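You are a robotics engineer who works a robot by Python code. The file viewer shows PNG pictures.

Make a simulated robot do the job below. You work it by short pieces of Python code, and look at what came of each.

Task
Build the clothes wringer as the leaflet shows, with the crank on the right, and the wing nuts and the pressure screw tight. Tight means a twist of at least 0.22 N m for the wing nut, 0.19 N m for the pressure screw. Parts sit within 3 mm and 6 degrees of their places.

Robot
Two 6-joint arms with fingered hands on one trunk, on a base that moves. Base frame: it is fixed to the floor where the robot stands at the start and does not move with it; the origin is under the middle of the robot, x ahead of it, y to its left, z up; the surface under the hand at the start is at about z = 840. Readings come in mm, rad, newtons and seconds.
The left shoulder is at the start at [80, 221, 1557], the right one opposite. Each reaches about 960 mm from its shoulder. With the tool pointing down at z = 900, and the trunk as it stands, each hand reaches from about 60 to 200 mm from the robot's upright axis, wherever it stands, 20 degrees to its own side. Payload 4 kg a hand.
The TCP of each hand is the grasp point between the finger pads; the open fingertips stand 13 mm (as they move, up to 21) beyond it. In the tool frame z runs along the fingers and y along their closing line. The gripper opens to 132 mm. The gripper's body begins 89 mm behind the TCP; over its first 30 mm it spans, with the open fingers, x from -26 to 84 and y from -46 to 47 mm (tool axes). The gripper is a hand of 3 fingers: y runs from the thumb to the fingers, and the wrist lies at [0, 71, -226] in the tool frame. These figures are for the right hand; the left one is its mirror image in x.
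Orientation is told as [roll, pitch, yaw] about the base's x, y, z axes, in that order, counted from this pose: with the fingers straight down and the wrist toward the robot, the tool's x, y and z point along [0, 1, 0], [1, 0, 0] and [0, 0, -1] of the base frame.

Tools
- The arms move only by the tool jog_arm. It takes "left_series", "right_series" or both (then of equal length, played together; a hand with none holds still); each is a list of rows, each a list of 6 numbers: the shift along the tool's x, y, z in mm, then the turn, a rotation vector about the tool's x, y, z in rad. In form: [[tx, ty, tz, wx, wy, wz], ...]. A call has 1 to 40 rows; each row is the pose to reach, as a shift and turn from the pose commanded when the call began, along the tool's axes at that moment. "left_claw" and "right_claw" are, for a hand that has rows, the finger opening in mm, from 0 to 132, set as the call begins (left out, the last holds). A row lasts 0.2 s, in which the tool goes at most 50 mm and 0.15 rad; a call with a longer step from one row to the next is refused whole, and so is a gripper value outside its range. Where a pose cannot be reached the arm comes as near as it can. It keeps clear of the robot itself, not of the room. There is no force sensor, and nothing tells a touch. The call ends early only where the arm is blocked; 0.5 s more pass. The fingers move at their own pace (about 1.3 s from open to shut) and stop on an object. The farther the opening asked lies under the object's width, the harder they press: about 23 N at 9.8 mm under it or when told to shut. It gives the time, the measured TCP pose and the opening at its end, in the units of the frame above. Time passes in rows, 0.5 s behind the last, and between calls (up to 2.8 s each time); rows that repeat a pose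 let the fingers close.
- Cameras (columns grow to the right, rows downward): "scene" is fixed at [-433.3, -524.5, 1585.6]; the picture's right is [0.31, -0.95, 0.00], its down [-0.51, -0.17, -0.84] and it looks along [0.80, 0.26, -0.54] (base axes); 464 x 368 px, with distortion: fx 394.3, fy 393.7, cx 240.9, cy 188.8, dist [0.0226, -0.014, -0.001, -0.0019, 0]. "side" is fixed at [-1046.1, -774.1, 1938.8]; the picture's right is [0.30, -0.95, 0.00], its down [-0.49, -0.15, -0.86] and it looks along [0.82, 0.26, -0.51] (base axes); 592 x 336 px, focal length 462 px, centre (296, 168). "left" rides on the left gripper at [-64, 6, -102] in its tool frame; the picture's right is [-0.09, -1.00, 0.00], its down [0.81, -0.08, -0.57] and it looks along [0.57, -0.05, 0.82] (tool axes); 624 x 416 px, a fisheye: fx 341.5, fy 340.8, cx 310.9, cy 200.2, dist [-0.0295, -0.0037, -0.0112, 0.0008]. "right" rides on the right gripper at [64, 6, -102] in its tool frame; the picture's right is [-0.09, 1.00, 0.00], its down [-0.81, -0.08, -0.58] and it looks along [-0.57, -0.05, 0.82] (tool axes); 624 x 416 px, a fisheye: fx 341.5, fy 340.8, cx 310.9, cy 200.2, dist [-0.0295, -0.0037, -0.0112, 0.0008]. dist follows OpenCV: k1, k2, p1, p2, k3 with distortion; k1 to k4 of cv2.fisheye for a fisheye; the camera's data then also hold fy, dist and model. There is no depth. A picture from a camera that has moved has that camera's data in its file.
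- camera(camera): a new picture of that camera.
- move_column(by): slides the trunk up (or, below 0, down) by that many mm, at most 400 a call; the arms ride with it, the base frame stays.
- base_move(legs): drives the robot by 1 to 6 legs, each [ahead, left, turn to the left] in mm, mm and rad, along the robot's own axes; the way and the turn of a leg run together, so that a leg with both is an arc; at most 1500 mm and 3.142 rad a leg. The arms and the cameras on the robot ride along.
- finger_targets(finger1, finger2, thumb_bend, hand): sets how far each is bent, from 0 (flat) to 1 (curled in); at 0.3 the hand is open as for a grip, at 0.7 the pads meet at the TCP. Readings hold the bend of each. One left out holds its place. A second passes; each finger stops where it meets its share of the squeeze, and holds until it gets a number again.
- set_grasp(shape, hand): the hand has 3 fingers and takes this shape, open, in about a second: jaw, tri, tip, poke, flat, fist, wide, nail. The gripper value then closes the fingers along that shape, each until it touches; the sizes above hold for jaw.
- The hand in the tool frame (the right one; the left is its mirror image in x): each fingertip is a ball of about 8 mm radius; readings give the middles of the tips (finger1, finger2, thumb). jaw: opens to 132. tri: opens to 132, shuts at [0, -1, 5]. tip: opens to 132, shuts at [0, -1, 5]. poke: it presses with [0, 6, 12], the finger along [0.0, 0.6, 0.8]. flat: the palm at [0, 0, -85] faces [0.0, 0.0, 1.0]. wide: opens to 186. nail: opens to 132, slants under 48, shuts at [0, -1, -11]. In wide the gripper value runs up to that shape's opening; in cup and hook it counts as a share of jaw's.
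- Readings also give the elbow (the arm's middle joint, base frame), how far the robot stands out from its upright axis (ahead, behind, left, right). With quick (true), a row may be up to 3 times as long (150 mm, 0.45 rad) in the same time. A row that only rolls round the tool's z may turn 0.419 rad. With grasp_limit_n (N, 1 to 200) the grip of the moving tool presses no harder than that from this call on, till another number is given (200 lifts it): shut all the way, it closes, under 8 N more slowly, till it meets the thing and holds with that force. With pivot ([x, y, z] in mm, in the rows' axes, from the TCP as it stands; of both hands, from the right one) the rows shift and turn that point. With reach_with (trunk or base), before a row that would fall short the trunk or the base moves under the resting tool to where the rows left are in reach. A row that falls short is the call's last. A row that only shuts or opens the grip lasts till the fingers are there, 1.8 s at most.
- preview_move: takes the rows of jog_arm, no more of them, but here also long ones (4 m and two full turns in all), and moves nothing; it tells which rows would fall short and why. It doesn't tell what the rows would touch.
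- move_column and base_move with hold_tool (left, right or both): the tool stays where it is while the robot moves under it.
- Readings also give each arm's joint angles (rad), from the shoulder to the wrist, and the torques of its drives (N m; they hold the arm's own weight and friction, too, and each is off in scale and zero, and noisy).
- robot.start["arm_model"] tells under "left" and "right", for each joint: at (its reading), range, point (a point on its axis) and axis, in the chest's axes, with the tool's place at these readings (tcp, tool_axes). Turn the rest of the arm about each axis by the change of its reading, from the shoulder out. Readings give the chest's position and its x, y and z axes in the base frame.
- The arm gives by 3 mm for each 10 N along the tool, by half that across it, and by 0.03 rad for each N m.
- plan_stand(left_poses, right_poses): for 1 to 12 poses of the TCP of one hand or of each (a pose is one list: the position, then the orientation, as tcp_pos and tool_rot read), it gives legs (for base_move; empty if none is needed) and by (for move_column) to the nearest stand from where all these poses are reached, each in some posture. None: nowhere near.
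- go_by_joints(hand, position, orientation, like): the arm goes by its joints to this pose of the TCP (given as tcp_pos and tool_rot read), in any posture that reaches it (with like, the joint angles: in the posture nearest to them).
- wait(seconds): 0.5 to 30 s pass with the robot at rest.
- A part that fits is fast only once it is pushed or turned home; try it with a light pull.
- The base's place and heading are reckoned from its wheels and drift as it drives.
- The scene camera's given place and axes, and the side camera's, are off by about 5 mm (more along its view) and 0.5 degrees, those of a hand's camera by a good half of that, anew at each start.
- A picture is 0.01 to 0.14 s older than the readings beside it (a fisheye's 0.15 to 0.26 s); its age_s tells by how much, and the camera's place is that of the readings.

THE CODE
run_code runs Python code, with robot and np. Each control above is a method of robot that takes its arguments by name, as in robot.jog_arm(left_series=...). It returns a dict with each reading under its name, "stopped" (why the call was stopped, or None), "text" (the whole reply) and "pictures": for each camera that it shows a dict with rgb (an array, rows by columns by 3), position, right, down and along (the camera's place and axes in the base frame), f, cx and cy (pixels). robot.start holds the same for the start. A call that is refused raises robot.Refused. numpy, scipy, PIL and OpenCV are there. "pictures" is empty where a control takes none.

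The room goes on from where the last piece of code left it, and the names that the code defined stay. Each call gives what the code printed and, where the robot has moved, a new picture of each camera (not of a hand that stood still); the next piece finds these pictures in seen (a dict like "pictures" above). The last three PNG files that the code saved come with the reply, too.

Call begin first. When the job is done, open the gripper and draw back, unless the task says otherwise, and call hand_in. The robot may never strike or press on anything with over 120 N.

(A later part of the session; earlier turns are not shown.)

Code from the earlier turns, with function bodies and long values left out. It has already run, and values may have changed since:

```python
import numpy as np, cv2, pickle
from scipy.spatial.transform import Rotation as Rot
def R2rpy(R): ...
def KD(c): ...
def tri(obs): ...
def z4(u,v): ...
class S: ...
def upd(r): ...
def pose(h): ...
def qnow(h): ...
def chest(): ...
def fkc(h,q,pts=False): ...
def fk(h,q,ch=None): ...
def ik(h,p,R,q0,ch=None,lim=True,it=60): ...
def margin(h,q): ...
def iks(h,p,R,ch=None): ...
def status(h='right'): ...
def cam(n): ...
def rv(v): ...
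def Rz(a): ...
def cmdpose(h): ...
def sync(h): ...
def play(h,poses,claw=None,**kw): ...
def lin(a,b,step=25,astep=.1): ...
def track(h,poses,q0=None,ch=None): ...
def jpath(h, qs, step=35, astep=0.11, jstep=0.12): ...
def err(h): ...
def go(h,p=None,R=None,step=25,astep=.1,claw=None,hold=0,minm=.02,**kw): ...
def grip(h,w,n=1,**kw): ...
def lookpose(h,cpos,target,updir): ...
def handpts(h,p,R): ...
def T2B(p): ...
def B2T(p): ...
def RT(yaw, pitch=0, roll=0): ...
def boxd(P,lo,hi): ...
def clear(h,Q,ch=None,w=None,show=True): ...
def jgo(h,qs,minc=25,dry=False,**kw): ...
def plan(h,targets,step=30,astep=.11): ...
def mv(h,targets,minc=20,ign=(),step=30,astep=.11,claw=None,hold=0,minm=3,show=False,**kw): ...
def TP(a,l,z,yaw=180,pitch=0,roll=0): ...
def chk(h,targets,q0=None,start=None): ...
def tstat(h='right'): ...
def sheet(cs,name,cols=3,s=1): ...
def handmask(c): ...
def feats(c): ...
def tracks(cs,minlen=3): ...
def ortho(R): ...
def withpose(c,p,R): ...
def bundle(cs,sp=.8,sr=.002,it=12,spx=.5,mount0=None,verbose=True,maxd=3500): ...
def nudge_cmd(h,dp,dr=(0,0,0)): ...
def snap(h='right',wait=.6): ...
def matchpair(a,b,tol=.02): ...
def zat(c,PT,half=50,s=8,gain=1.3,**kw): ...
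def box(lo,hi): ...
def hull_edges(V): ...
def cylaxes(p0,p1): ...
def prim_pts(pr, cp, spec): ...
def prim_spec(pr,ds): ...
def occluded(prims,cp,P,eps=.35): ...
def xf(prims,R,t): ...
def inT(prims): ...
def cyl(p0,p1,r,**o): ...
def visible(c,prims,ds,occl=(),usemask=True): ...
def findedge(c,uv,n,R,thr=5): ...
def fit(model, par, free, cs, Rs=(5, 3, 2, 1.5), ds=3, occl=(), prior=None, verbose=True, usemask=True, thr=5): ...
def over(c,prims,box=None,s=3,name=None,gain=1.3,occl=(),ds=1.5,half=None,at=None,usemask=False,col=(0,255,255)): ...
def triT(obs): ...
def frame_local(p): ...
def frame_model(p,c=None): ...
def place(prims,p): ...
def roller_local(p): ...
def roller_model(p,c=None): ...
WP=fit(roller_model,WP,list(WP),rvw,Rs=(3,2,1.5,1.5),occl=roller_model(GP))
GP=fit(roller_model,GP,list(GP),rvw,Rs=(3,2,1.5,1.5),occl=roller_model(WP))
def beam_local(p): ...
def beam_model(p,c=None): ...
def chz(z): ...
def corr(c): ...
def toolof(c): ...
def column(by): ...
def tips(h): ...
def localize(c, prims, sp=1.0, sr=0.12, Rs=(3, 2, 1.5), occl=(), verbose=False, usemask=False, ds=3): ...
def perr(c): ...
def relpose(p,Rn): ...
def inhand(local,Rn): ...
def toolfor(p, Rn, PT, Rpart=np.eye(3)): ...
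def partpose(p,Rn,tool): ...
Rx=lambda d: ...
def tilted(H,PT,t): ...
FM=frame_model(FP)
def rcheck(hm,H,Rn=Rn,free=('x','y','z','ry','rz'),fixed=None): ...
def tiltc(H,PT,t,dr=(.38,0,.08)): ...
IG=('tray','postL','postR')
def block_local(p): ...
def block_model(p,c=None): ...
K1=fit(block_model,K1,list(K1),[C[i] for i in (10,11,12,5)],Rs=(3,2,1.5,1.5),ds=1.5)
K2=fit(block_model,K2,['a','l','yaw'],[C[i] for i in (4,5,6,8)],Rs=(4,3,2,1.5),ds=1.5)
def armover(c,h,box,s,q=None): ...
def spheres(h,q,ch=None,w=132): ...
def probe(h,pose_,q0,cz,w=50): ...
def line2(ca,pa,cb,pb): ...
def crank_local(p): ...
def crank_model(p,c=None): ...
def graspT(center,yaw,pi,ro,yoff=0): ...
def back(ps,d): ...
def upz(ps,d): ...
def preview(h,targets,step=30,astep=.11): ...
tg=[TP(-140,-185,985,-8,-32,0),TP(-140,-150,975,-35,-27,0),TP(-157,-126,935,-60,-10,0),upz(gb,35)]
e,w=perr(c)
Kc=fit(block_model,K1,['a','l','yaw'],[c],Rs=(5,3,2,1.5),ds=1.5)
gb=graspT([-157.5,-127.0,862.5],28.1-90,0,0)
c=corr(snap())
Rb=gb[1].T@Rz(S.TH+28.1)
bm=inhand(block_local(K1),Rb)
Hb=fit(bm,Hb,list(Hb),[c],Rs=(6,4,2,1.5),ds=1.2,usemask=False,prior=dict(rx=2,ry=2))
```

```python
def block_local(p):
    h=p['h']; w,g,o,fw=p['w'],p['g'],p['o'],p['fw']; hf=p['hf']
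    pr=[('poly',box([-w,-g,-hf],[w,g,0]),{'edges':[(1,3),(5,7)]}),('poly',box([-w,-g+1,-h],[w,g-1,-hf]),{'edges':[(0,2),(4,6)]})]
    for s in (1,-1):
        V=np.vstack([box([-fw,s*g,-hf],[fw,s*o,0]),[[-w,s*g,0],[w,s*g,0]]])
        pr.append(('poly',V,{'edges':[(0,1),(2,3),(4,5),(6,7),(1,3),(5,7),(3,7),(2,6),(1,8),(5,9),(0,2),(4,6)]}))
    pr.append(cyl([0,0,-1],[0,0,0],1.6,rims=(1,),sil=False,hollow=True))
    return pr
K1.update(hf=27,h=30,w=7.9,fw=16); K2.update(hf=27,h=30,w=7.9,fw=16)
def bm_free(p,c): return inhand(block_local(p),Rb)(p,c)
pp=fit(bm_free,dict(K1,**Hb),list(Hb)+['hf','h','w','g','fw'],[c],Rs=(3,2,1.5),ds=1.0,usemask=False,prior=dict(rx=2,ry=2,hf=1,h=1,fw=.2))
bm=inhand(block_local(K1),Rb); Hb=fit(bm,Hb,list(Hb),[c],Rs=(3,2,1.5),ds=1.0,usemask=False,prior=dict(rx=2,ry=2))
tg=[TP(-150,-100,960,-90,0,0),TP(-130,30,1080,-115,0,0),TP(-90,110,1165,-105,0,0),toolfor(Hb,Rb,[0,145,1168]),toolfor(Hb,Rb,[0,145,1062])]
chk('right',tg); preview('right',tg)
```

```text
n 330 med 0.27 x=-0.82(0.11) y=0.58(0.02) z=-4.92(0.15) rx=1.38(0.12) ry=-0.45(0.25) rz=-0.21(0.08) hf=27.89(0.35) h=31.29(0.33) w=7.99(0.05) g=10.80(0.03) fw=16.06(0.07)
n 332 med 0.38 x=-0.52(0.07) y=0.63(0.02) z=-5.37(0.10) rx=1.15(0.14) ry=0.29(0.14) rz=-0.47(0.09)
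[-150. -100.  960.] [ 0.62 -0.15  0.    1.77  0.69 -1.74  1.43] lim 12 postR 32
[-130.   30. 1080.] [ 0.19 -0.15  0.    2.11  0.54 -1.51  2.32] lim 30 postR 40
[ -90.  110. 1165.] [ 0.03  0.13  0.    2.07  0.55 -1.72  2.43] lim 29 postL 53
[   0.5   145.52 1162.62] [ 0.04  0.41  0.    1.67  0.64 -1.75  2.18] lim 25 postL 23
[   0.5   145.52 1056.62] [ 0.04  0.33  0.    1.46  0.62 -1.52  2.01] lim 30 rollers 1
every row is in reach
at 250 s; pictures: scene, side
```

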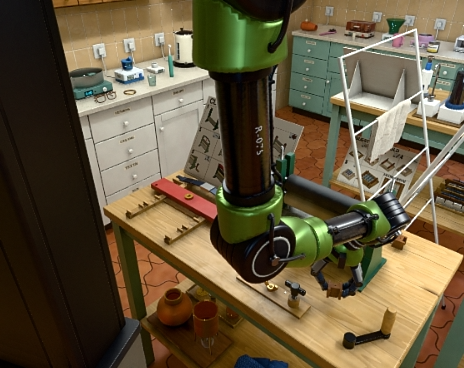

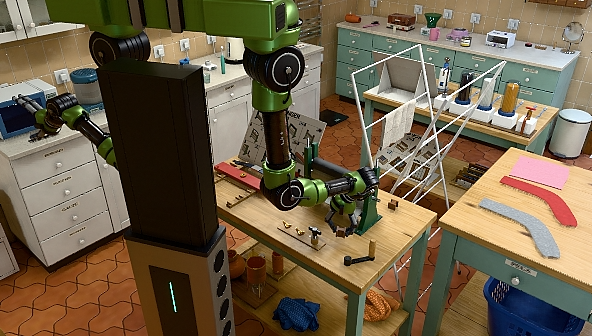

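```python
K1.update(hf=28,h=31,w=8,g=10.75,fw=16); K2.update(hf=28,h=31,w=8,g=10.75,fw=16); bm=inhand(block_local(K1),Rb)
Hb=fit(bm,Hb,list(Hb),[c],Rs=(3,2,1.5),ds=1.0,usemask=False,prior=dict(rx=2,ry=2))
mv('right',tg[:3]+[toolfor(Hb,Rb,[0,145,1168])],step=25,astep=.08,minc=15)
mv('right',toolfor(Hb,Rb,[0,145,1126]),step=10,ign=IG)
FMR=FM+roller_model(dict(GP,a=0,l=-.7,z=1017.3,yaw=0,ta=0))+roller_model(dict(WP,a=0,l=-1,z=969.5,yaw=0,ta=0))
def fingers(c):
    # rough finger volumes, for hiding model edges
    p,R=toolof(c); t=np.array(c['tips']); pr=[]
    for k,(x,y,z) in enumerate(t):
        s=np.sign(y); kn=np.array([x,s*(abs(y)*.45+46),-38]); base=np.array([x,s*42,-90]); tip=np.array([x,y,z])
        d=(tip-kn)/np.linalg.norm(tip-kn); mid=(tip+kn)/2+[0,s*3,3]
        pr+=[cyl(mid,tip+(tip-mid)/np.linalg.norm(tip-mid)*9,10),cyl(kn,mid,13),cyl(base,kn+[0,0,10],16)]
    return xf(pr,R,p)
_snap=snap
def snap(h='right',wait=.6):
    c=_snap(h,wait); c['tips']=S.r[h+'_fingertips']; return c
def pcheck(hm,H,Rn,fixed,prior=None,Rs=(4,2,1.5),ds=1.0,free=None,c=None,extra=()):
    c=c or corr(snap()); fg=fingers(c)
    H=fit(hm,H,free or list(H),[c],Rs=Rs,ds=ds,usemask=False,prior=prior or dict(rx=1,ry=1,z=1),occl=fg+list(fixed)+list(extra))
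    c2=localize(c,fixed,occl=hm(H,c)+fg+list(extra),verbose=True,ds=2); e,w=perr(c2); P,Rp=partpose(H,Rn,toolof(c2))
    print('part',P,'rot deg',np.degrees(Rot.from_matrix(Rp).as_rotvec())); tstat()
    return c2,H,P,Rp
c,Hb,P,Rp=pcheck(bm,Hb,Rb,FMR)
over(c,FMR+bm(Hb,c),(200,0,440,280),4.5,name='a.png',gain=1.5,occl=fingers(c))
```

```text
n 333 med 0.28 x=-0.73(0.06) y=0.60(0.02) z=-5.07(0.10) rx=1.35(0.12) ry=-0.31(0.12) rz=-0.25(0.09)
n 283 med 0.23 x=-0.49(0.07) y=0.50(0.02) z=-5.09(0.10) rx=0.87(0.14) ry=-0.27(0.12) rz=-0.24(0.09)
n 440 med 0.34 x=0.68(0.10) y=0.89(0.07) z=0.03(0.14) rx=0.02(0.02) ry=0.01(0.03) rz=-0.01(0.02)
tool T [   0.93  145.51 1121.22] minus cmd [0.16 0.03 0.3 ] [ 0.23  0.27 -0.11]
part [   0.43  145.11 1126.32] rot deg [-0.25  0.22 -0.12]
right t=257 T [   2.    145.73 1121.6 ] err [1.24 0.25 0.68] [ 0.21  0.26 -0.15] w 31.2 q [ 0.04  0.35  0.    1.63  0.63 -1.67  2.11] tau [ 2.05 16.88  2.1   9.47  0.96  0.55 -0.06]
at 257 s; pictures: scene, right, side, a.png
```

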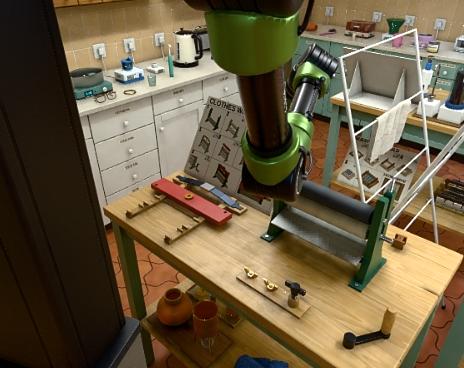

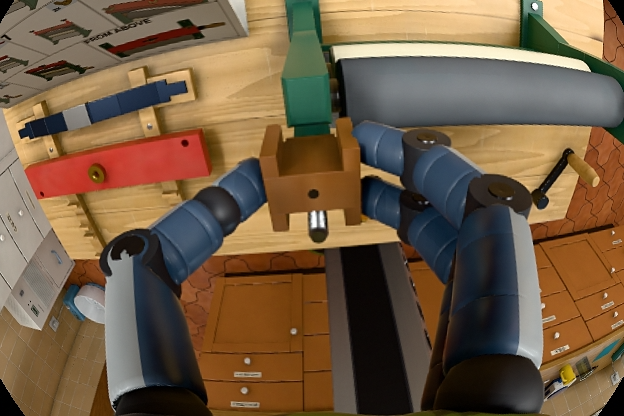

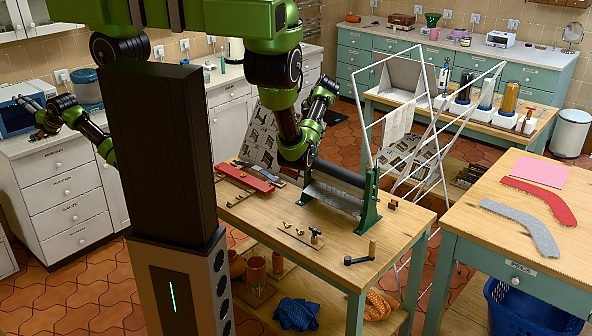

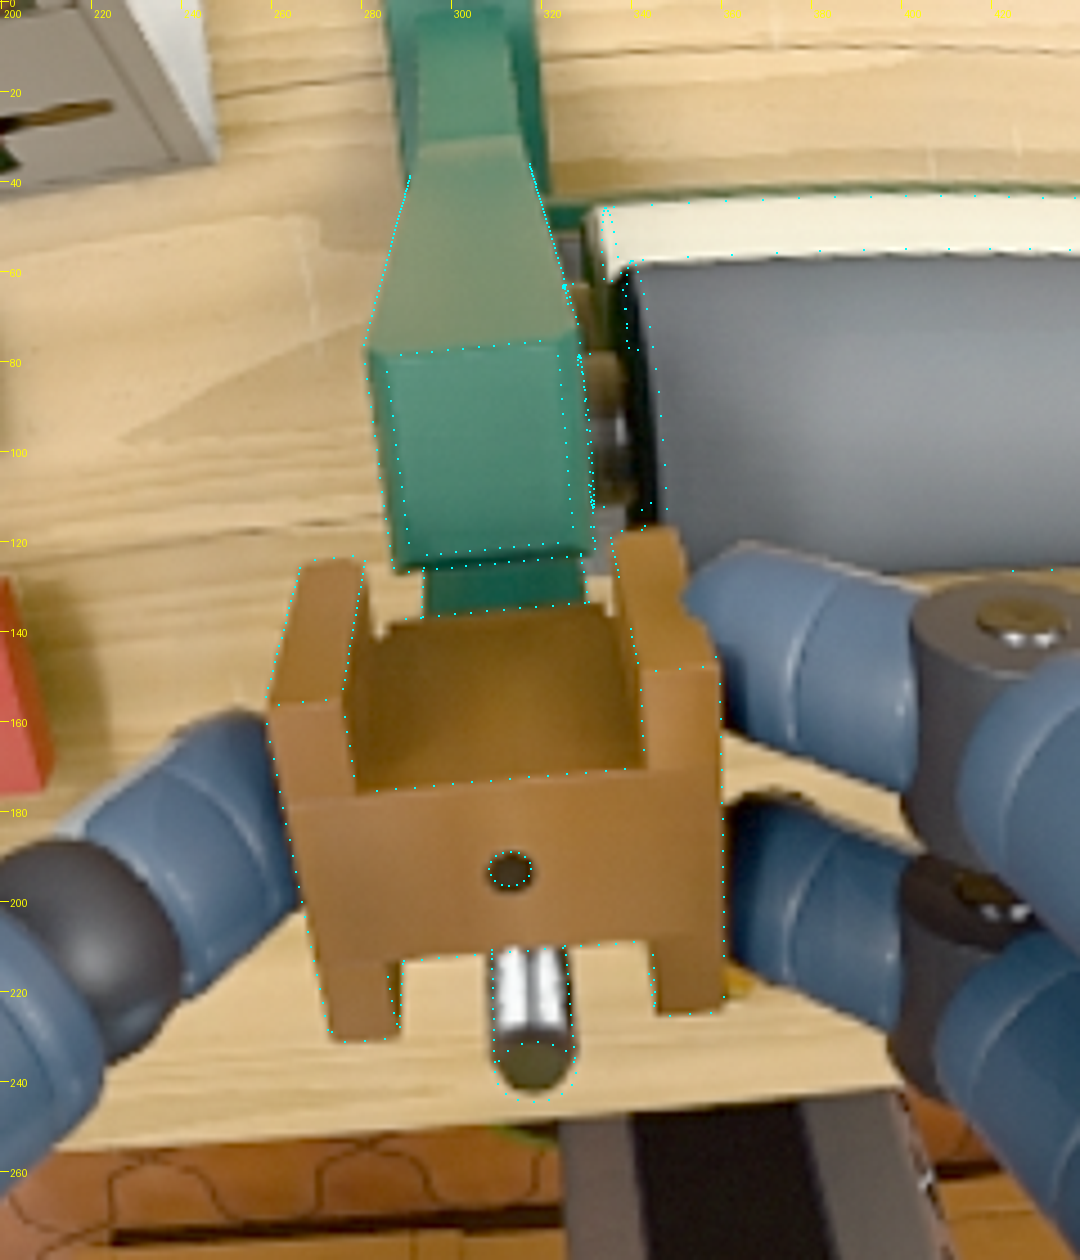

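```python
def tfc(H,Rn,PT,e=(0,0,0),w=(0,0,0),Rpart=np.eye(3)):
    p,R=toolfor(H,Rn,PT,Rpart); return p-Rz(S.TH)@np.array(e,float),rv(-Rz(S.TH)@np.radians(w))@R
e=[.3,.1,.3]; w=[.2,.25,-.1]
mv('right',tfc(Hb,Rb,[0,144.9,1104],e,w),step=2,ign=IG+('rollers',)); c,H2,P,Rp=pcheck(bm,Hb,Rb,FMR)
if abs(P[2]-1104)<1.5:
    mv('right',tfc(Hb,Rb,[0,144.9,1062],e,w),step=3,ign=IG+('rollers',)); c,H2,P,Rp=pcheck(bm,H2,Rb,FMR)
over(c,FMR+bm(H2,c),(200,40,440,300),4.5,name='a.png',gain=1.5,occl=fingers(c))
```

```text
n 261 med 0.24 x=-0.70(0.07) y=-0.10(0.02) z=-4.80(0.10) rx=0.48(0.16) ry=-1.30(0.17) rz=-0.18(0.09)
n 405 med 0.41 x=0.80(0.10) y=0.98(0.06) z=0.12(0.11) rx=0.06(0.02) ry=-0.02(0.03) rz=0.03(0.02)
tool T [   0.47  145.4  1098.84] minus cmd [0.25 0.18 0.23] [ 0.28  0.29 -0.16]
part [  -0.25  145.57 1103.63] rot deg [-0.31  1.08 -0.12]
right t=261 T [   0.98  145.07 1098.6 ] err [ 0.76 -0.15 -0.01] [ 0.27  0.17 -0.15] w 30.9 q [ 0.04  0.34  0.    1.59  0.63 -1.62  2.07] tau [ 2.71 17.43  2.46  9.87  0.59  1.12 -0.4 ]
n 118 med 0.3 x=-0.81(0.12) y=0.07(0.03) z=-4.76(0.15) rx=-0.00(0.42) ry=-0.96(0.37) rz=-0.83(0.15)
n 293 med 0.49 x=0.36(0.08) y=-0.06(0.05) z=-0.33(0.09) rx=0.04(0.02) ry=0.01(0.02) rz=0.01(0.02)
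tool T [  -0.13  144.14 1055.99] minus cmd [-0.35 -1.08 -0.62] [ 0.26  0.2  -0.22]
part [  -0.96  144.15 1060.75] rot deg [-0.82  0.65  0.46]
right t=264 T [   0.59  145.45 1056.5 ] err [ 0.38  0.23 -0.11] [ 0.27  0.17 -0.26] w 30.9 q [ 0.04  0.31  0.    1.5   0.63 -1.53  2.01] tau [ 1.43 16.47  2.18  9.98  1.12  0.77 -0.17]
at 265 s; pictures: scene, right, side, a.png
```

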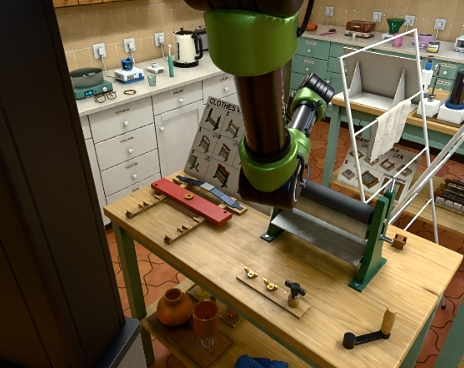

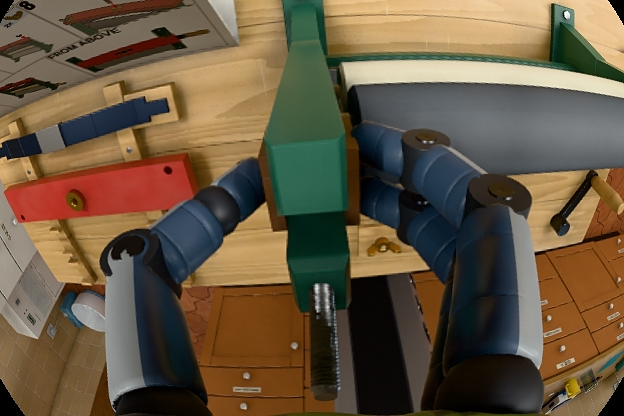

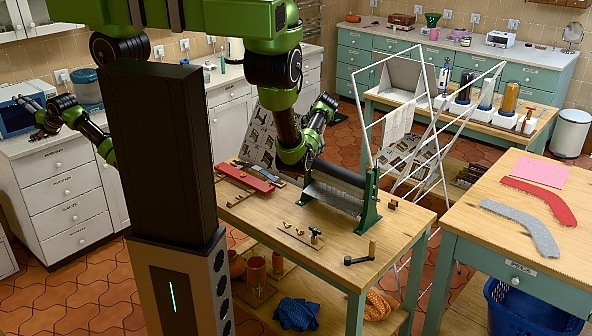

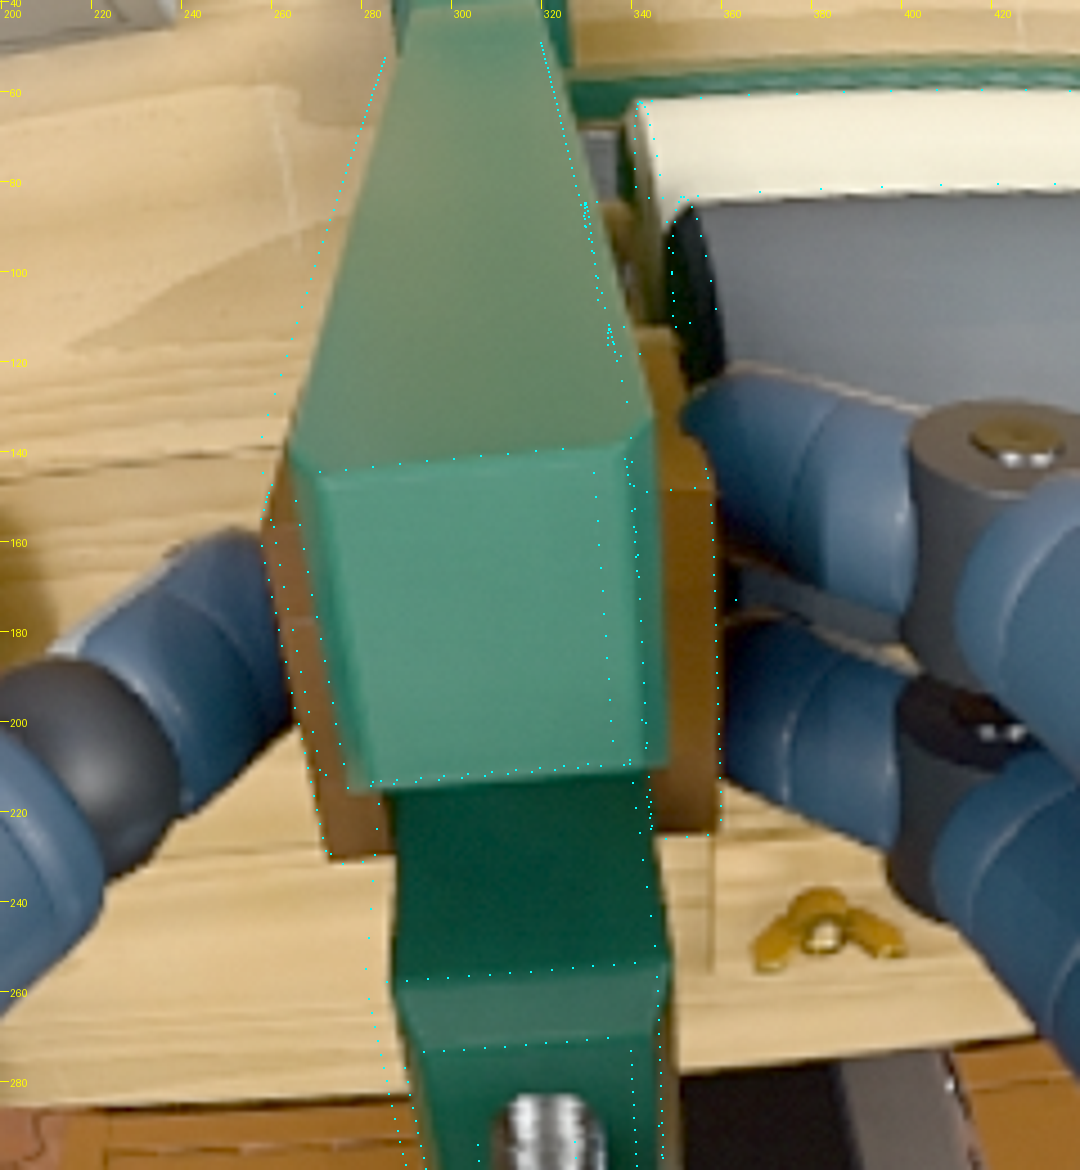

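```python
mv('right',tfc(Hb,Rb,[0,144.9,1058.5],e,w),step=2,ign=IG+('rollers',)); upd(robot.wait(seconds=.5)); tstat()
grip('right',50,2)
p,R=cmdpose('right')
mv('right',[(p+[0,0,40],R),(p+[0,0,110],R)],step=10,ign=IG+('rollers',))
mv('right',TP(0,100,1170,235,0,0),step=15,ign=IG)
c=corr(snap()); fg=fingers(c); c=localize(c,FMR,occl=fg,Rs=(6,4,2,1.5),verbose=True); perr(c)
KL=fit(block_model,dict(K1,a=0,l=145,z=1056.3,yaw=0),['a','l','z'],[c],Rs=(4,2,1.5),ds=1,occl=FMR+fg,usemask=False)
over(c,FMR+block_model(KL),s=7,at=T2B([0,145,1060]),half=75,name='a.png',gain=1.5,occl=fg)
```

```text
right t=266 T [   0.12  145.79 1053.1 ] err [-0.1   0.57 -0.01] [ 0.16  0.17 -0.26] w 30.9 q [ 0.04  0.31  0.    1.49  0.63 -1.52  2.  ] tau [ 1.31 15.63  2.57  8.72  1.01  0.72 -0.16]
width 51.5 bend [0.55, 0.53, 0.55]
n 380 med 0.32 x=0.16(0.11) y=0.45(0.12) z=-0.55(0.17) rx=0.02(0.03) ry=-0.00(0.02) rz=0.02(0.03)
tool T [   2.19   99.81 1169.63] minus cmd [ 2.19 -0.19 -0.37] [ 0.13  0.16 -0.14]
n 218 med 0.2 a=-0.61(0.13) l=145.26(0.19) z=1055.14(0.51)
at 273 s; pictures: scene, right, side, a.png
```

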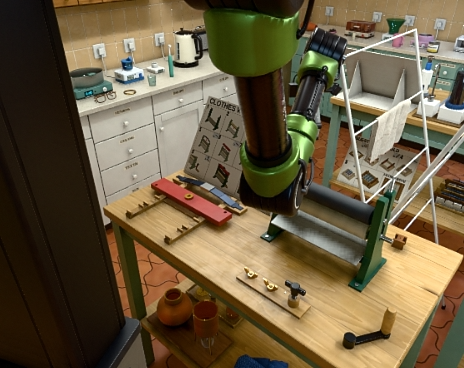

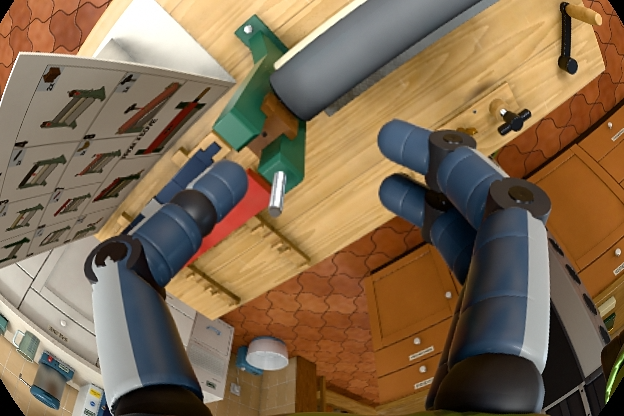

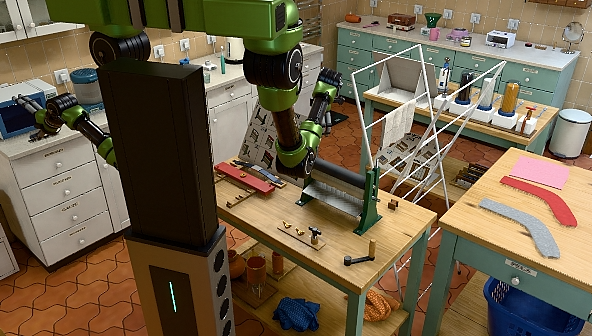

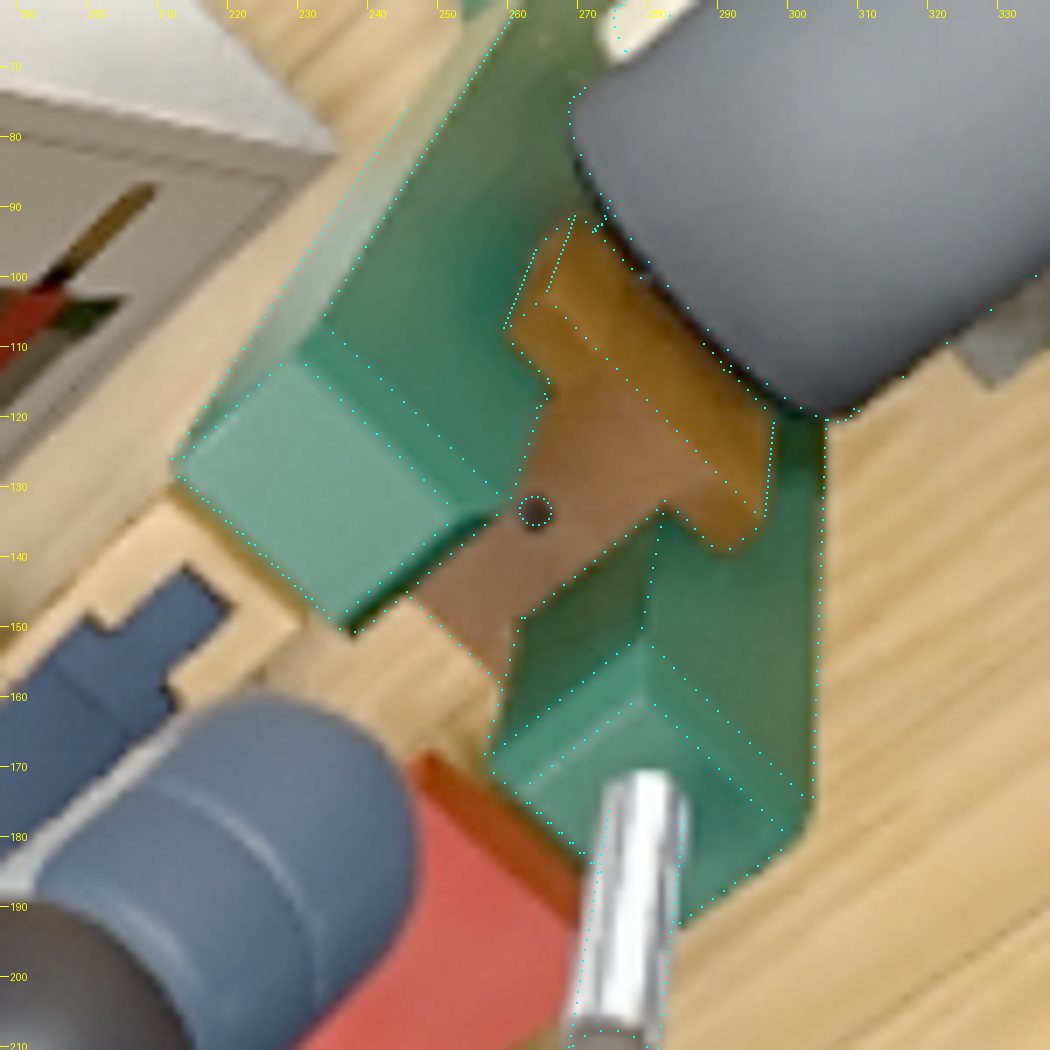

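```python
S.obs['table2']=([230,-1200,700],[900,-355,845])
gb2=graspT([K2['a'],K2['l'],859.3],K2['yaw']+270,0,-30)
print(B2T(gb2[0]+np.array([[12,22,4.7],[-12,22,4.7],[0,-22,3.5]])@gb2[1].T))
tg=[TP(50,-100,1190,215,0,-15),TP(130,-240,1170,205,0,-30)]
chk('right',tg); mv('right',tg,step=25,astep=.08); column(-120); tstat()
tg=[TP(155,-215,960,192,0,-30),back(gb2,40),gb2]; chk('right',tg); preview('right',tg)
```

```text
[[ 138.7  -172.94  852.95]
 [ 136.18 -152.31  864.95]
 [ 181.19 -157.89  859.99]]
[  50. -100. 1190.] [ 0.58  0.42  0.    1.71  0.64 -1.7   2.68] lim 30 postR 46
[ 130. -240. 1170.] [ 0.85  0.8   0.    0.92  0.83 -1.55  2.52] lim 32 postR 43
chest [-78.8, -168.2, 1464.2]
right t=280 T [ 131.04 -240.81 1047.4 ] err [ 1.04 -0.81 -2.6 ] [0.34 0.28 0.14] w 50.1 q [ 0.85  0.79  0.    0.93  0.84 -1.56  2.52] tau [ 2.03 23.59  2.53  9.66  1.24  0.27  0.03]
[ 155. -215.  960.] [ 0.8   0.74  0.    0.77  0.81 -1.21  2.55] lim 45 rack 55
[ 161.99 -182.14  897.66] [ 0.75  0.74  0.    0.58  0.86 -0.98  2.5 ] lim 45 table 39
[ 159.57 -162.29  863.02] [ 0.72  0.83  0.    0.3   0.97 -0.84  2.33] lim 26 table 4
every row is in reach
at 280 s; pictures: scene, right, left, side
```

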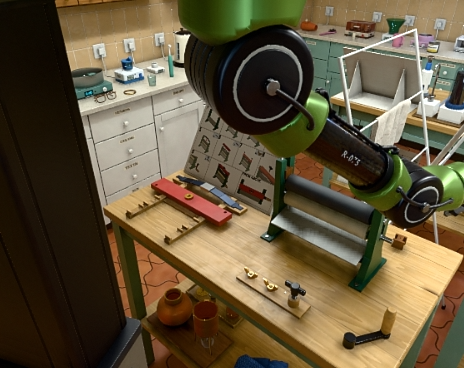

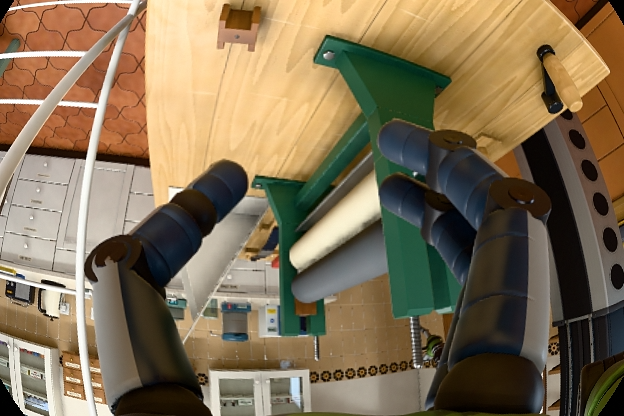

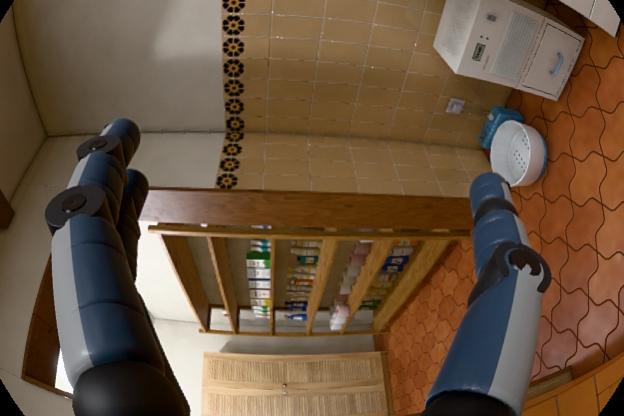

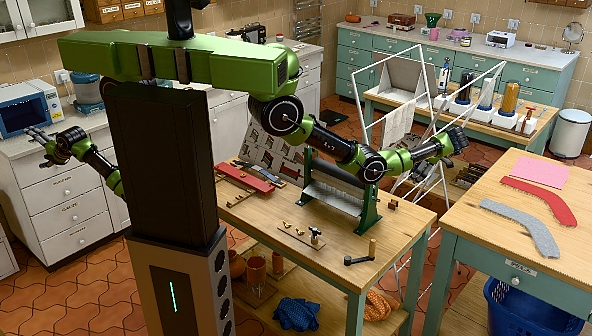

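```python
column(-20)
mv('right',tg[:2],step=15,astep=.06,show=True)
c=corr(snap()); e,w=perr(c); tstat()
Kc=fit(block_model,K2,['a','l','z','yaw'],[c],Rs=(6,4,2,1.5),ds=1.2,occl=fingers(c),usemask=False)
print('in cmd coords',Kc['a']-e[0],Kc['l']-e[1],Kc['z']-e[2],Kc['yaw']-w[2])
over(c,block_model(Kc),(200,60,440,280),4.5,name='a.png',gain=1.5)
```

```text
chest [-79.6, -168.8, 1444.7]
{'table': 39, 'parts': 439, 'postL': 297, 'postR': 51, 'tray': 84, 'rollers': 59, 'rack': 49, 'screw': 219, 'nuts': 280, 'crank': 151, 'table2': 116, 'leaf': 365, 'other': 446, 'lim': 39}
tool T [ 161.59 -180.9   893.99] minus cmd [-0.4   1.24 -3.67] [-0.02  0.18  0.1 ]
right t=285 T [ 163.27 -182.31  892.6 ] err [ 1.28 -0.17 -5.06] [0.17 0.19 0.01] w 50.1 q [ 0.75  0.7   0.    0.71  0.82 -1.04  2.57] tau [ 1.8  22.08  2.45  9.79  1.21  0.29  0.09]
n 272 med 0.33 a=157.92(0.03) l=-158.08(0.16) z=869.86(0.11) yaw=-83.26(0.12)
in cmd coords 158.31666558890734 -159.31865159034268 873.536747658512 -83.36631274411948
at 285 s; pictures: scene, right, left, side, a.png
```

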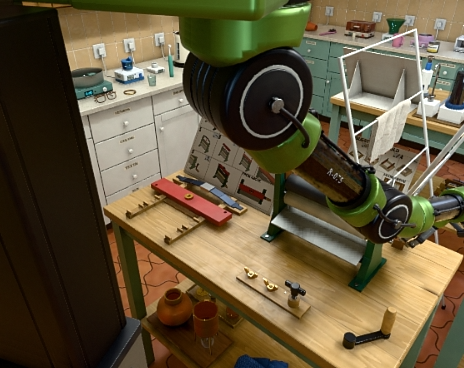

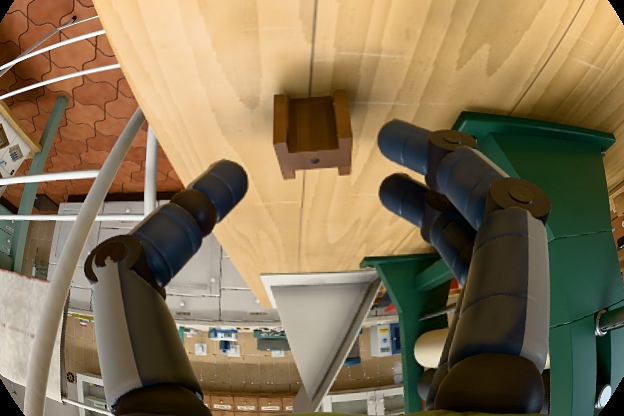

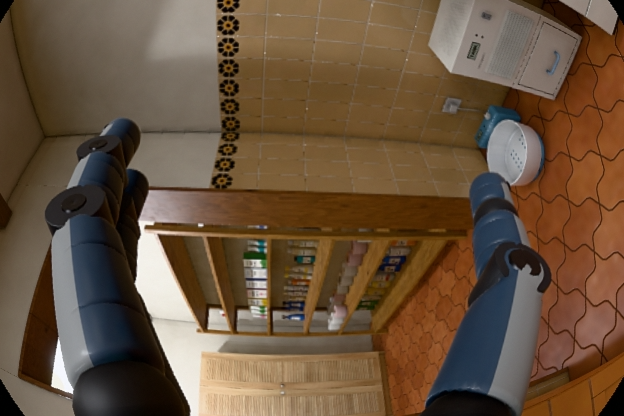

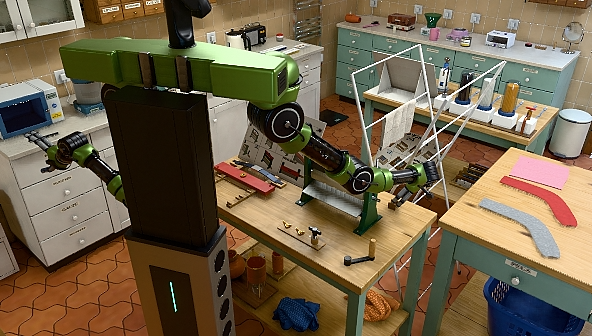

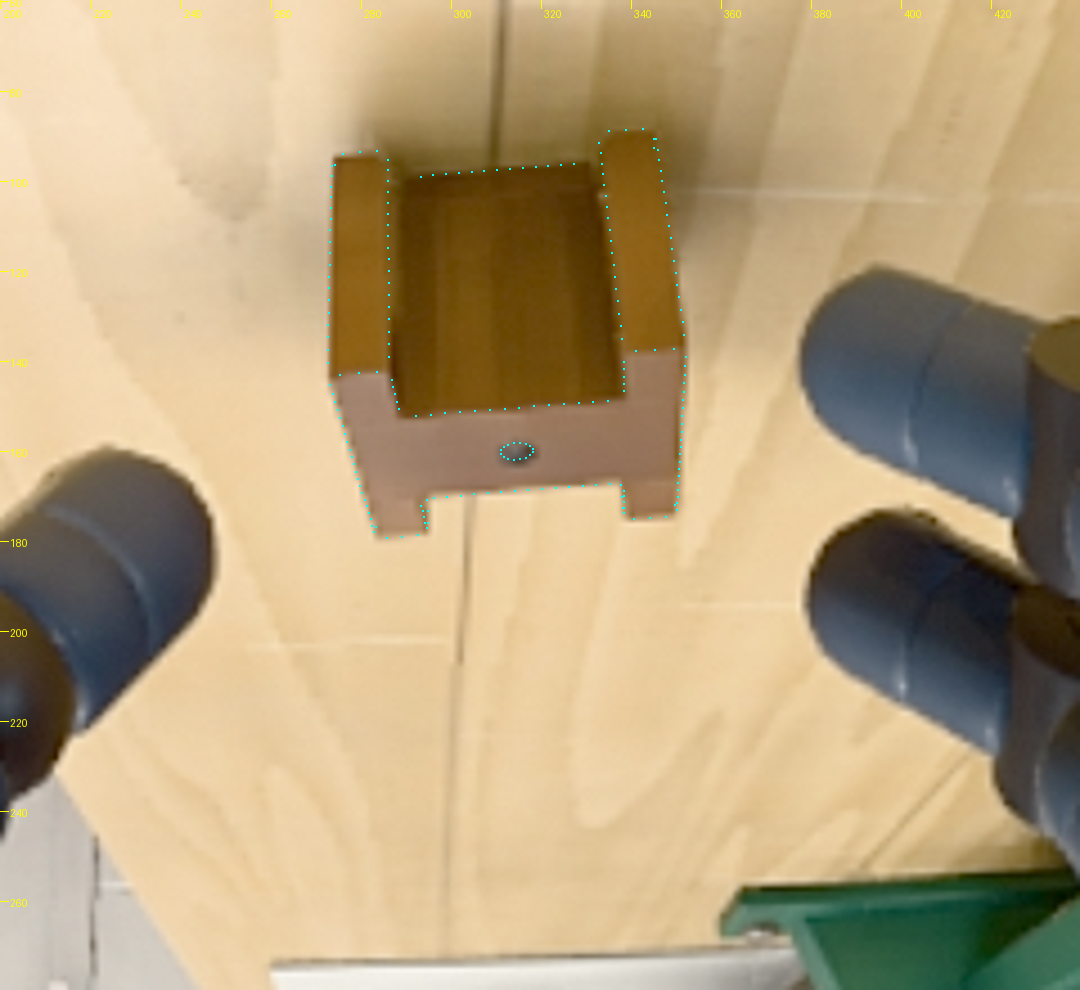

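```python
nudge_cmd('right',[0,.8,-3.8],[0,.18,.05])
gb2=graspT([158.3,-158.5,859.2],-83.3+270,0,-30)
mv('right',gb2,step=6,ign=('table',)); tstat()
grip('right',22,2); print(S.r['right_fingertips'])
mv('right',upz(gb2,25),step=6,ign=('table',)); c=corr(snap()); tstat()
Rb2=gb2[1].T@Rz(S.TH-83.3); bm=inhand(block_local(K1),Rb2); t=gb2[1].T@(T2B([158.3,-158.5,869.7])-gb2[0]); print(t,Rb2)
Hb=dict(x=t[0],y=t[1],z=t[2],rx=0,ry=0,rz=0)
Hb=fit(bm,Hb,list(Hb),[c],Rs=(8,6,4,2,1.5),ds=1.0,usemask=False,prior=dict(rx=2,ry=2),occl=fingers(c))
over(c,bm(Hb,c),(220,80,420,260),5.5,name='a.png',gain=1.5)
```

```text
right t=287 T [ 159.8  -160.93  864.1 ] err [ 1.25 -0.29  1.18] [ 0.05  0.24 -0.08] w 50.1 q [ 0.72  0.7   0.    0.63  0.85 -0.96  2.53] tau [ 1.66 22.75  2.46  9.34  1.29  0.47  0.  ]
width 30.8 bend [0.61, 0.61, 0.61]
[[11.5, 22.6, 4.6], [-11.8, 23.3, 5.0], [0.2, -20.7, 3.1]]
right t=290 T [ 158.42 -160.76  887.2 ] err [-0.13 -0.13 -0.72] [ 0.05  0.24 -0.08] w 30.4 q [ 0.72  0.65  0.    0.77  0.8  -1.03  2.62] tau [ 2.12 22.62  2.35  9.69  1.27  0.4   0.06]
[-5.25 -0.   -4.79] [[ 0.87 -0.   -0.5 ]
 [-0.   -1.    0.  ]
 [-0.5   0.   -0.87]]
n 294 med 0.27 x=-5.10(0.07) y=1.65(0.02) z=-5.34(0.09) rx=1.96(0.14) ry=0.54(0.13) rz=-0.79(0.09)
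at 290 s; pictures: scene, right, side, a.png
```

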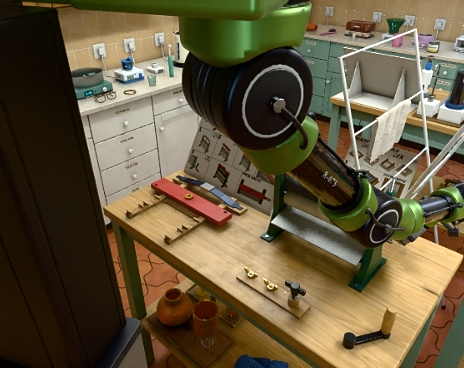

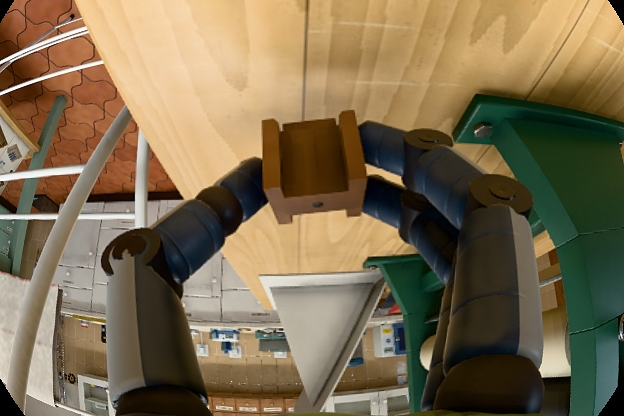

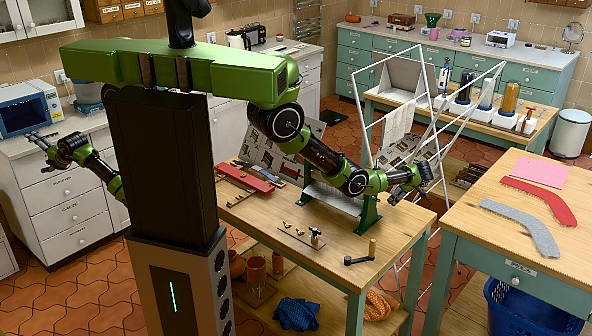

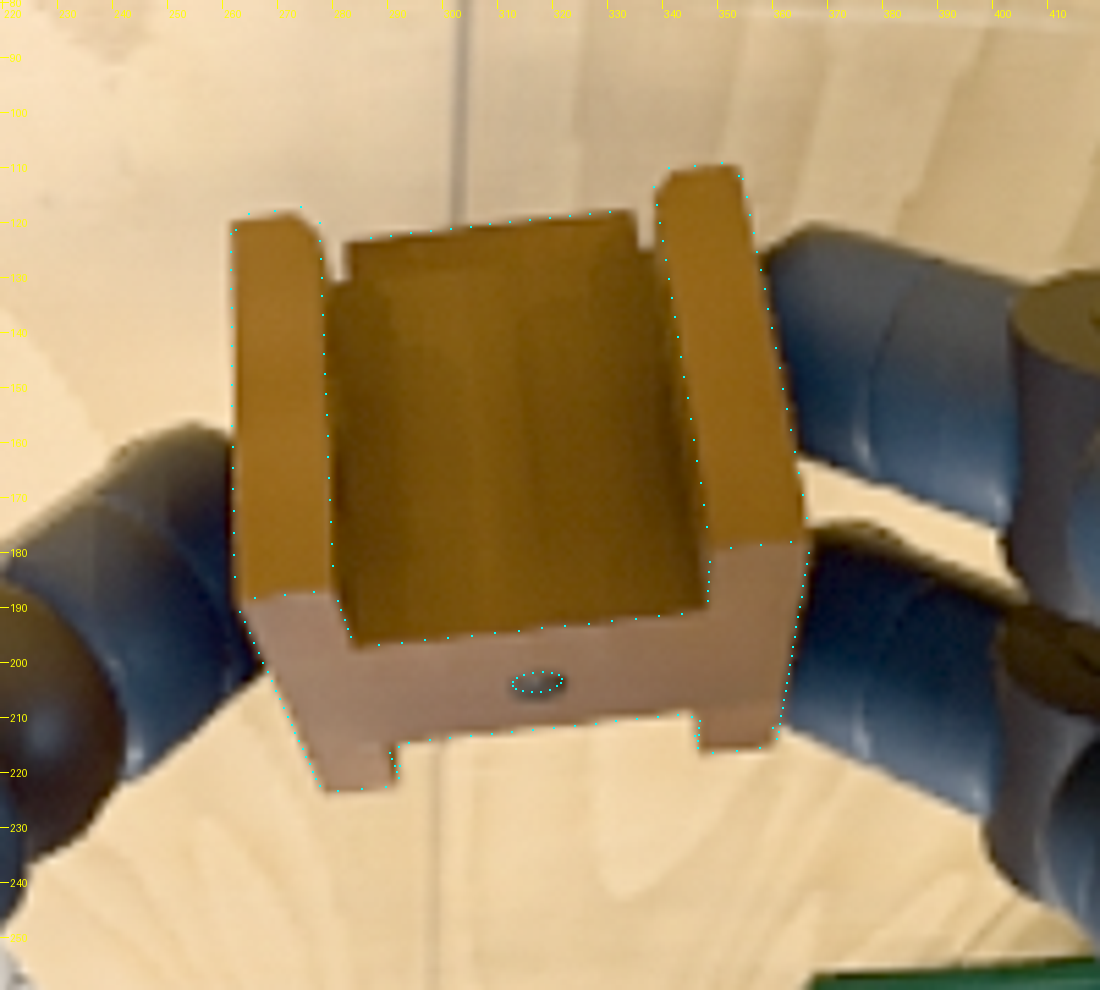

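```python
mv('right',[TP(155,-215,960,192,0,-30),TP(130,-240,1040,205,0,-30)],step=15,astep=.06,ign=('table',)); column(140); tstat()
Rp180=Rz(180)
pf=toolfor(Hb,Rb2,[0,-145,1170],Rp180); qf=ik('right',*pf,[0.33,0.03,0,2.03,-0.73,-1.66,-1.56])[0]; print(qf,R2rpy(pf[1]))
qs=[[0.6,0.4,0,1.85,0.4,-1.6,2.2],[0.5,0.3,0,2.0,0,-1.6,0.8],[0.4,0.15,0,2.1,-0.3,-1.6,-0.8],qf]
ps,Q=jgo('right',qs,dry=True); print(B2T(np.array([p for p,R in ps]))[::4],len(ps))
```

```text
chest [-79.9, -168.6, 1585.0]
right t=296 T [ 130.67 -241.95 1180.6 ] err [ 0.67 -1.95  0.6 ] [ 0.16  0.26 -0.2 ] w 30.3 q [ 0.85  0.8   0.    0.96  0.83 -1.59  2.55] tau [ 1.65 24.72  2.1   9.46  1.32  0.32  0.03]
[ 0.35  0.    0.    2.13 -0.69 -1.63 -1.54] [-0.53 -0.04  1.17]
{'table': 305, 'parts': 408, 'postL': 214, 'postR': 19, 'tray': 219, 'rollers': 102, 'rack': 89, 'screw': 261, 'nuts': 303, 'crank': 277, 'table2': 350, 'leaf': 312, 'other': 301, 'lim': 37}
[[ 127.63 -237.78 1179.34]
 [ 122.01 -215.23 1186.25]
 [  96.26 -194.05 1225.22]
 [ 111.46 -220.95 1242.38]
 [ 126.61 -233.74 1269.28]
 [ 139.04 -230.73 1298.66]
 [ 146.92 -210.65 1315.39]
 [ 148.16 -178.44 1314.31]
 [ 139.96 -143.48 1301.48]
 [ 121.09 -112.45 1277.91]
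 [  87.81 -105.96 1237.54]
 [  40.28 -125.31 1190.65]] 48
at 296 s; pictures: scene, right, left, side
```

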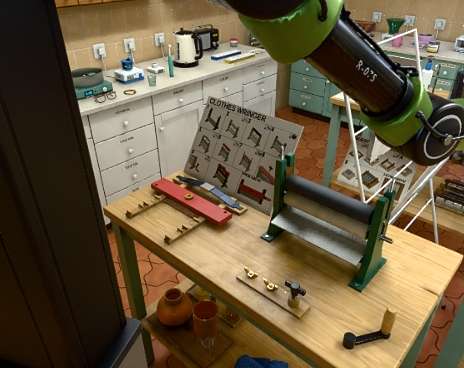

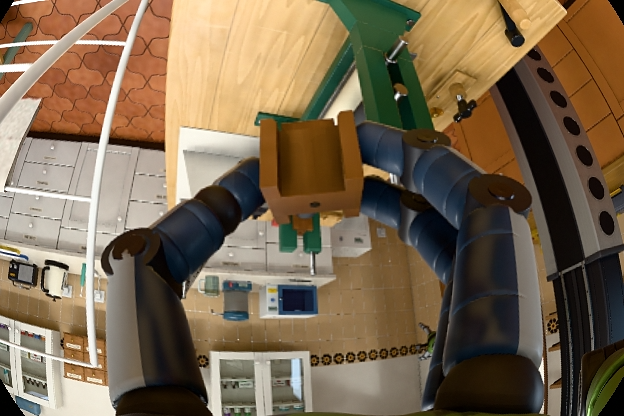

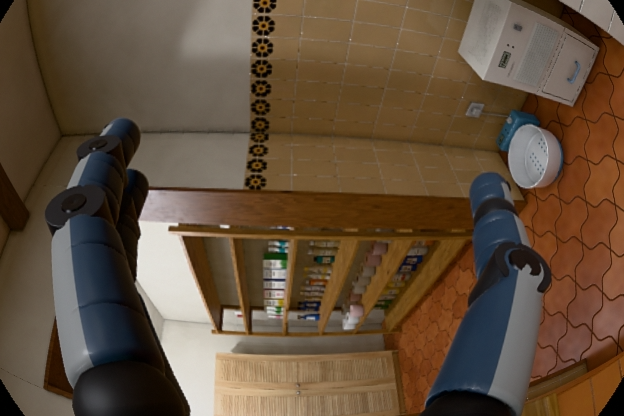

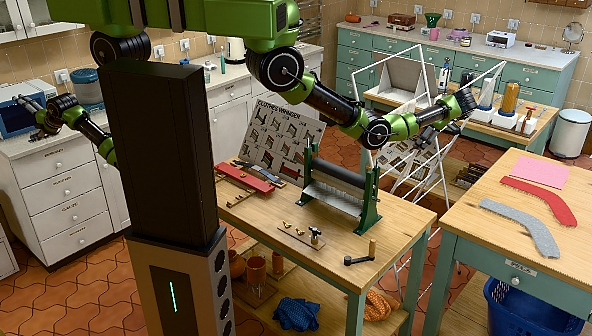

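```python
pf=toolfor(Hb,Rb2,[0,-145,1185],Rp180); qf=ik('right',*pf,qf)[0]
jgo('right',qs[:3]+[qf],minc=20); tstat()
def pcheck(hm,H,Rn,fixed,prior=None,Rs=(4,2,1.5),ds=1.0,free=None,c=None,extra=(),Rpart=np.eye(3),LR=(7,4,2,1.5)):
    c=c or corr(snap()); fg=fingers(c)
    H=fit(hm,H,free or list(H),[c],Rs=Rs,ds=ds,usemask=False,prior=prior or dict(rx=1,ry=1,z=1),occl=fg+list(fixed)+list(extra))
    c2=localize(c,fixed,occl=hm(H,c)+fg+list(extra),verbose=True,ds=2,Rs=LR); e,w=perr(c2); P,Rp=partpose(H,Rn,toolof(c2))
    print('part',P,'rot deg',np.degrees(Rot.from_matrix(Rp@Rpart.T).as_rotvec())); tstat(); S.e=e; S.w=w
    return c2,H,P,Rp
mv('right',toolfor(Hb,Rb2,[0,-145,1160],Rp180),step=10,ign=IG)
c,Hb,P,Rp=pcheck(bm,Hb,Rb2,FMR,Rpart=Rp180)
mv('right',tfc(Hb,Rb2,[0,-144.8,1126],S.e,S.w,Rp180),step=8,ign=IG)
c,Hb,P,Rp=pcheck(bm,Hb,Rb2,FMR,Rpart=Rp180)
over(c,FMR+bm(Hb,c),(200,0,440,280),4.5,name='a.png',gain=1.5,occl=fingers(c))
```

```text
{'table': 308, 'parts': 408, 'postL': 219, 'postR': 33, 'tray': 234, 'rollers': 117, 'rack': 89, 'screw': 261, 'nuts': 303, 'crank': 286, 'table2': 350, 'leaf': 314, 'other': 304, 'lim': 34}
right t=308 T [   2.54 -145.48 1179.3 ] err [4.22 0.91 1.55] [ 0.21  0.29 -0.27] w 30.3 q [ 0.36  0.02  0.    2.16 -0.69 -1.67 -1.58] tau [ 1.7  10.26  2.32  9.   -0.26  0.77 -0.01]
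n 226 med 0.34 x=-5.10(0.10) y=-0.09(0.04) z=-5.07(0.15) rx=0.56(0.21) ry=0.75(0.15) rz=-0.63(0.11)
n 259 med 0.41 x=0.01(0.12) y=-0.75(0.08) z=0.08(0.14) rx=0.04(0.02) ry=-0.02(0.03) rz=-0.06(0.02)
tool T [   0.12 -147.69 1153.95] minus cmd [ 1.8  -1.29  1.19] [ 0.31  0.23 -0.35]
part [   1.97 -148.07 1160.89] rot deg [1.61 0.44 0.22]
right t=310 T [   0.9  -147.72 1153.6 ] err [ 2.57 -1.33  0.84] [ 0.21  0.29 -0.27] w 30.3 q [ 0.37 -0.01  0.    2.12 -0.68 -1.61 -1.53] tau [ 2.11  9.72  2.29  9.53 -0.16  0.9   0.06]
n 296 med 0.3 x=-5.28(0.08) y=-0.49(0.03) z=-4.84(0.11) rx=-1.45(0.12) ry=0.78(0.16) rz=-0.91(0.10)
n 189 med 0.34 x=0.51(0.14) y=0.37(0.07) z=0.24(0.12) rx=0.02(0.02) ry=-0.04(0.03) rz=-0.02(0.02)
tool T [  -1.77 -144.27 1120.33] minus cmd [ 1.82 -0.96  2.49] [0.2  0.26 0.01]
part [   0.3  -144.83 1127.18] rot deg [1.47 0.04 1.62]
right t=312 T [  -1.52 -143.65 1119.9 ] err [ 2.07 -0.33  2.06] [ 0.26  0.33 -0.12] w 30.4 q [ 0.34 -0.06  0.    2.05 -0.72 -1.52 -1.45] tau [ 1.94  8.82  2.27  9.82 -0.25  0.82  0.07]
at 312 s; pictures: scene, right, side, a.png
```

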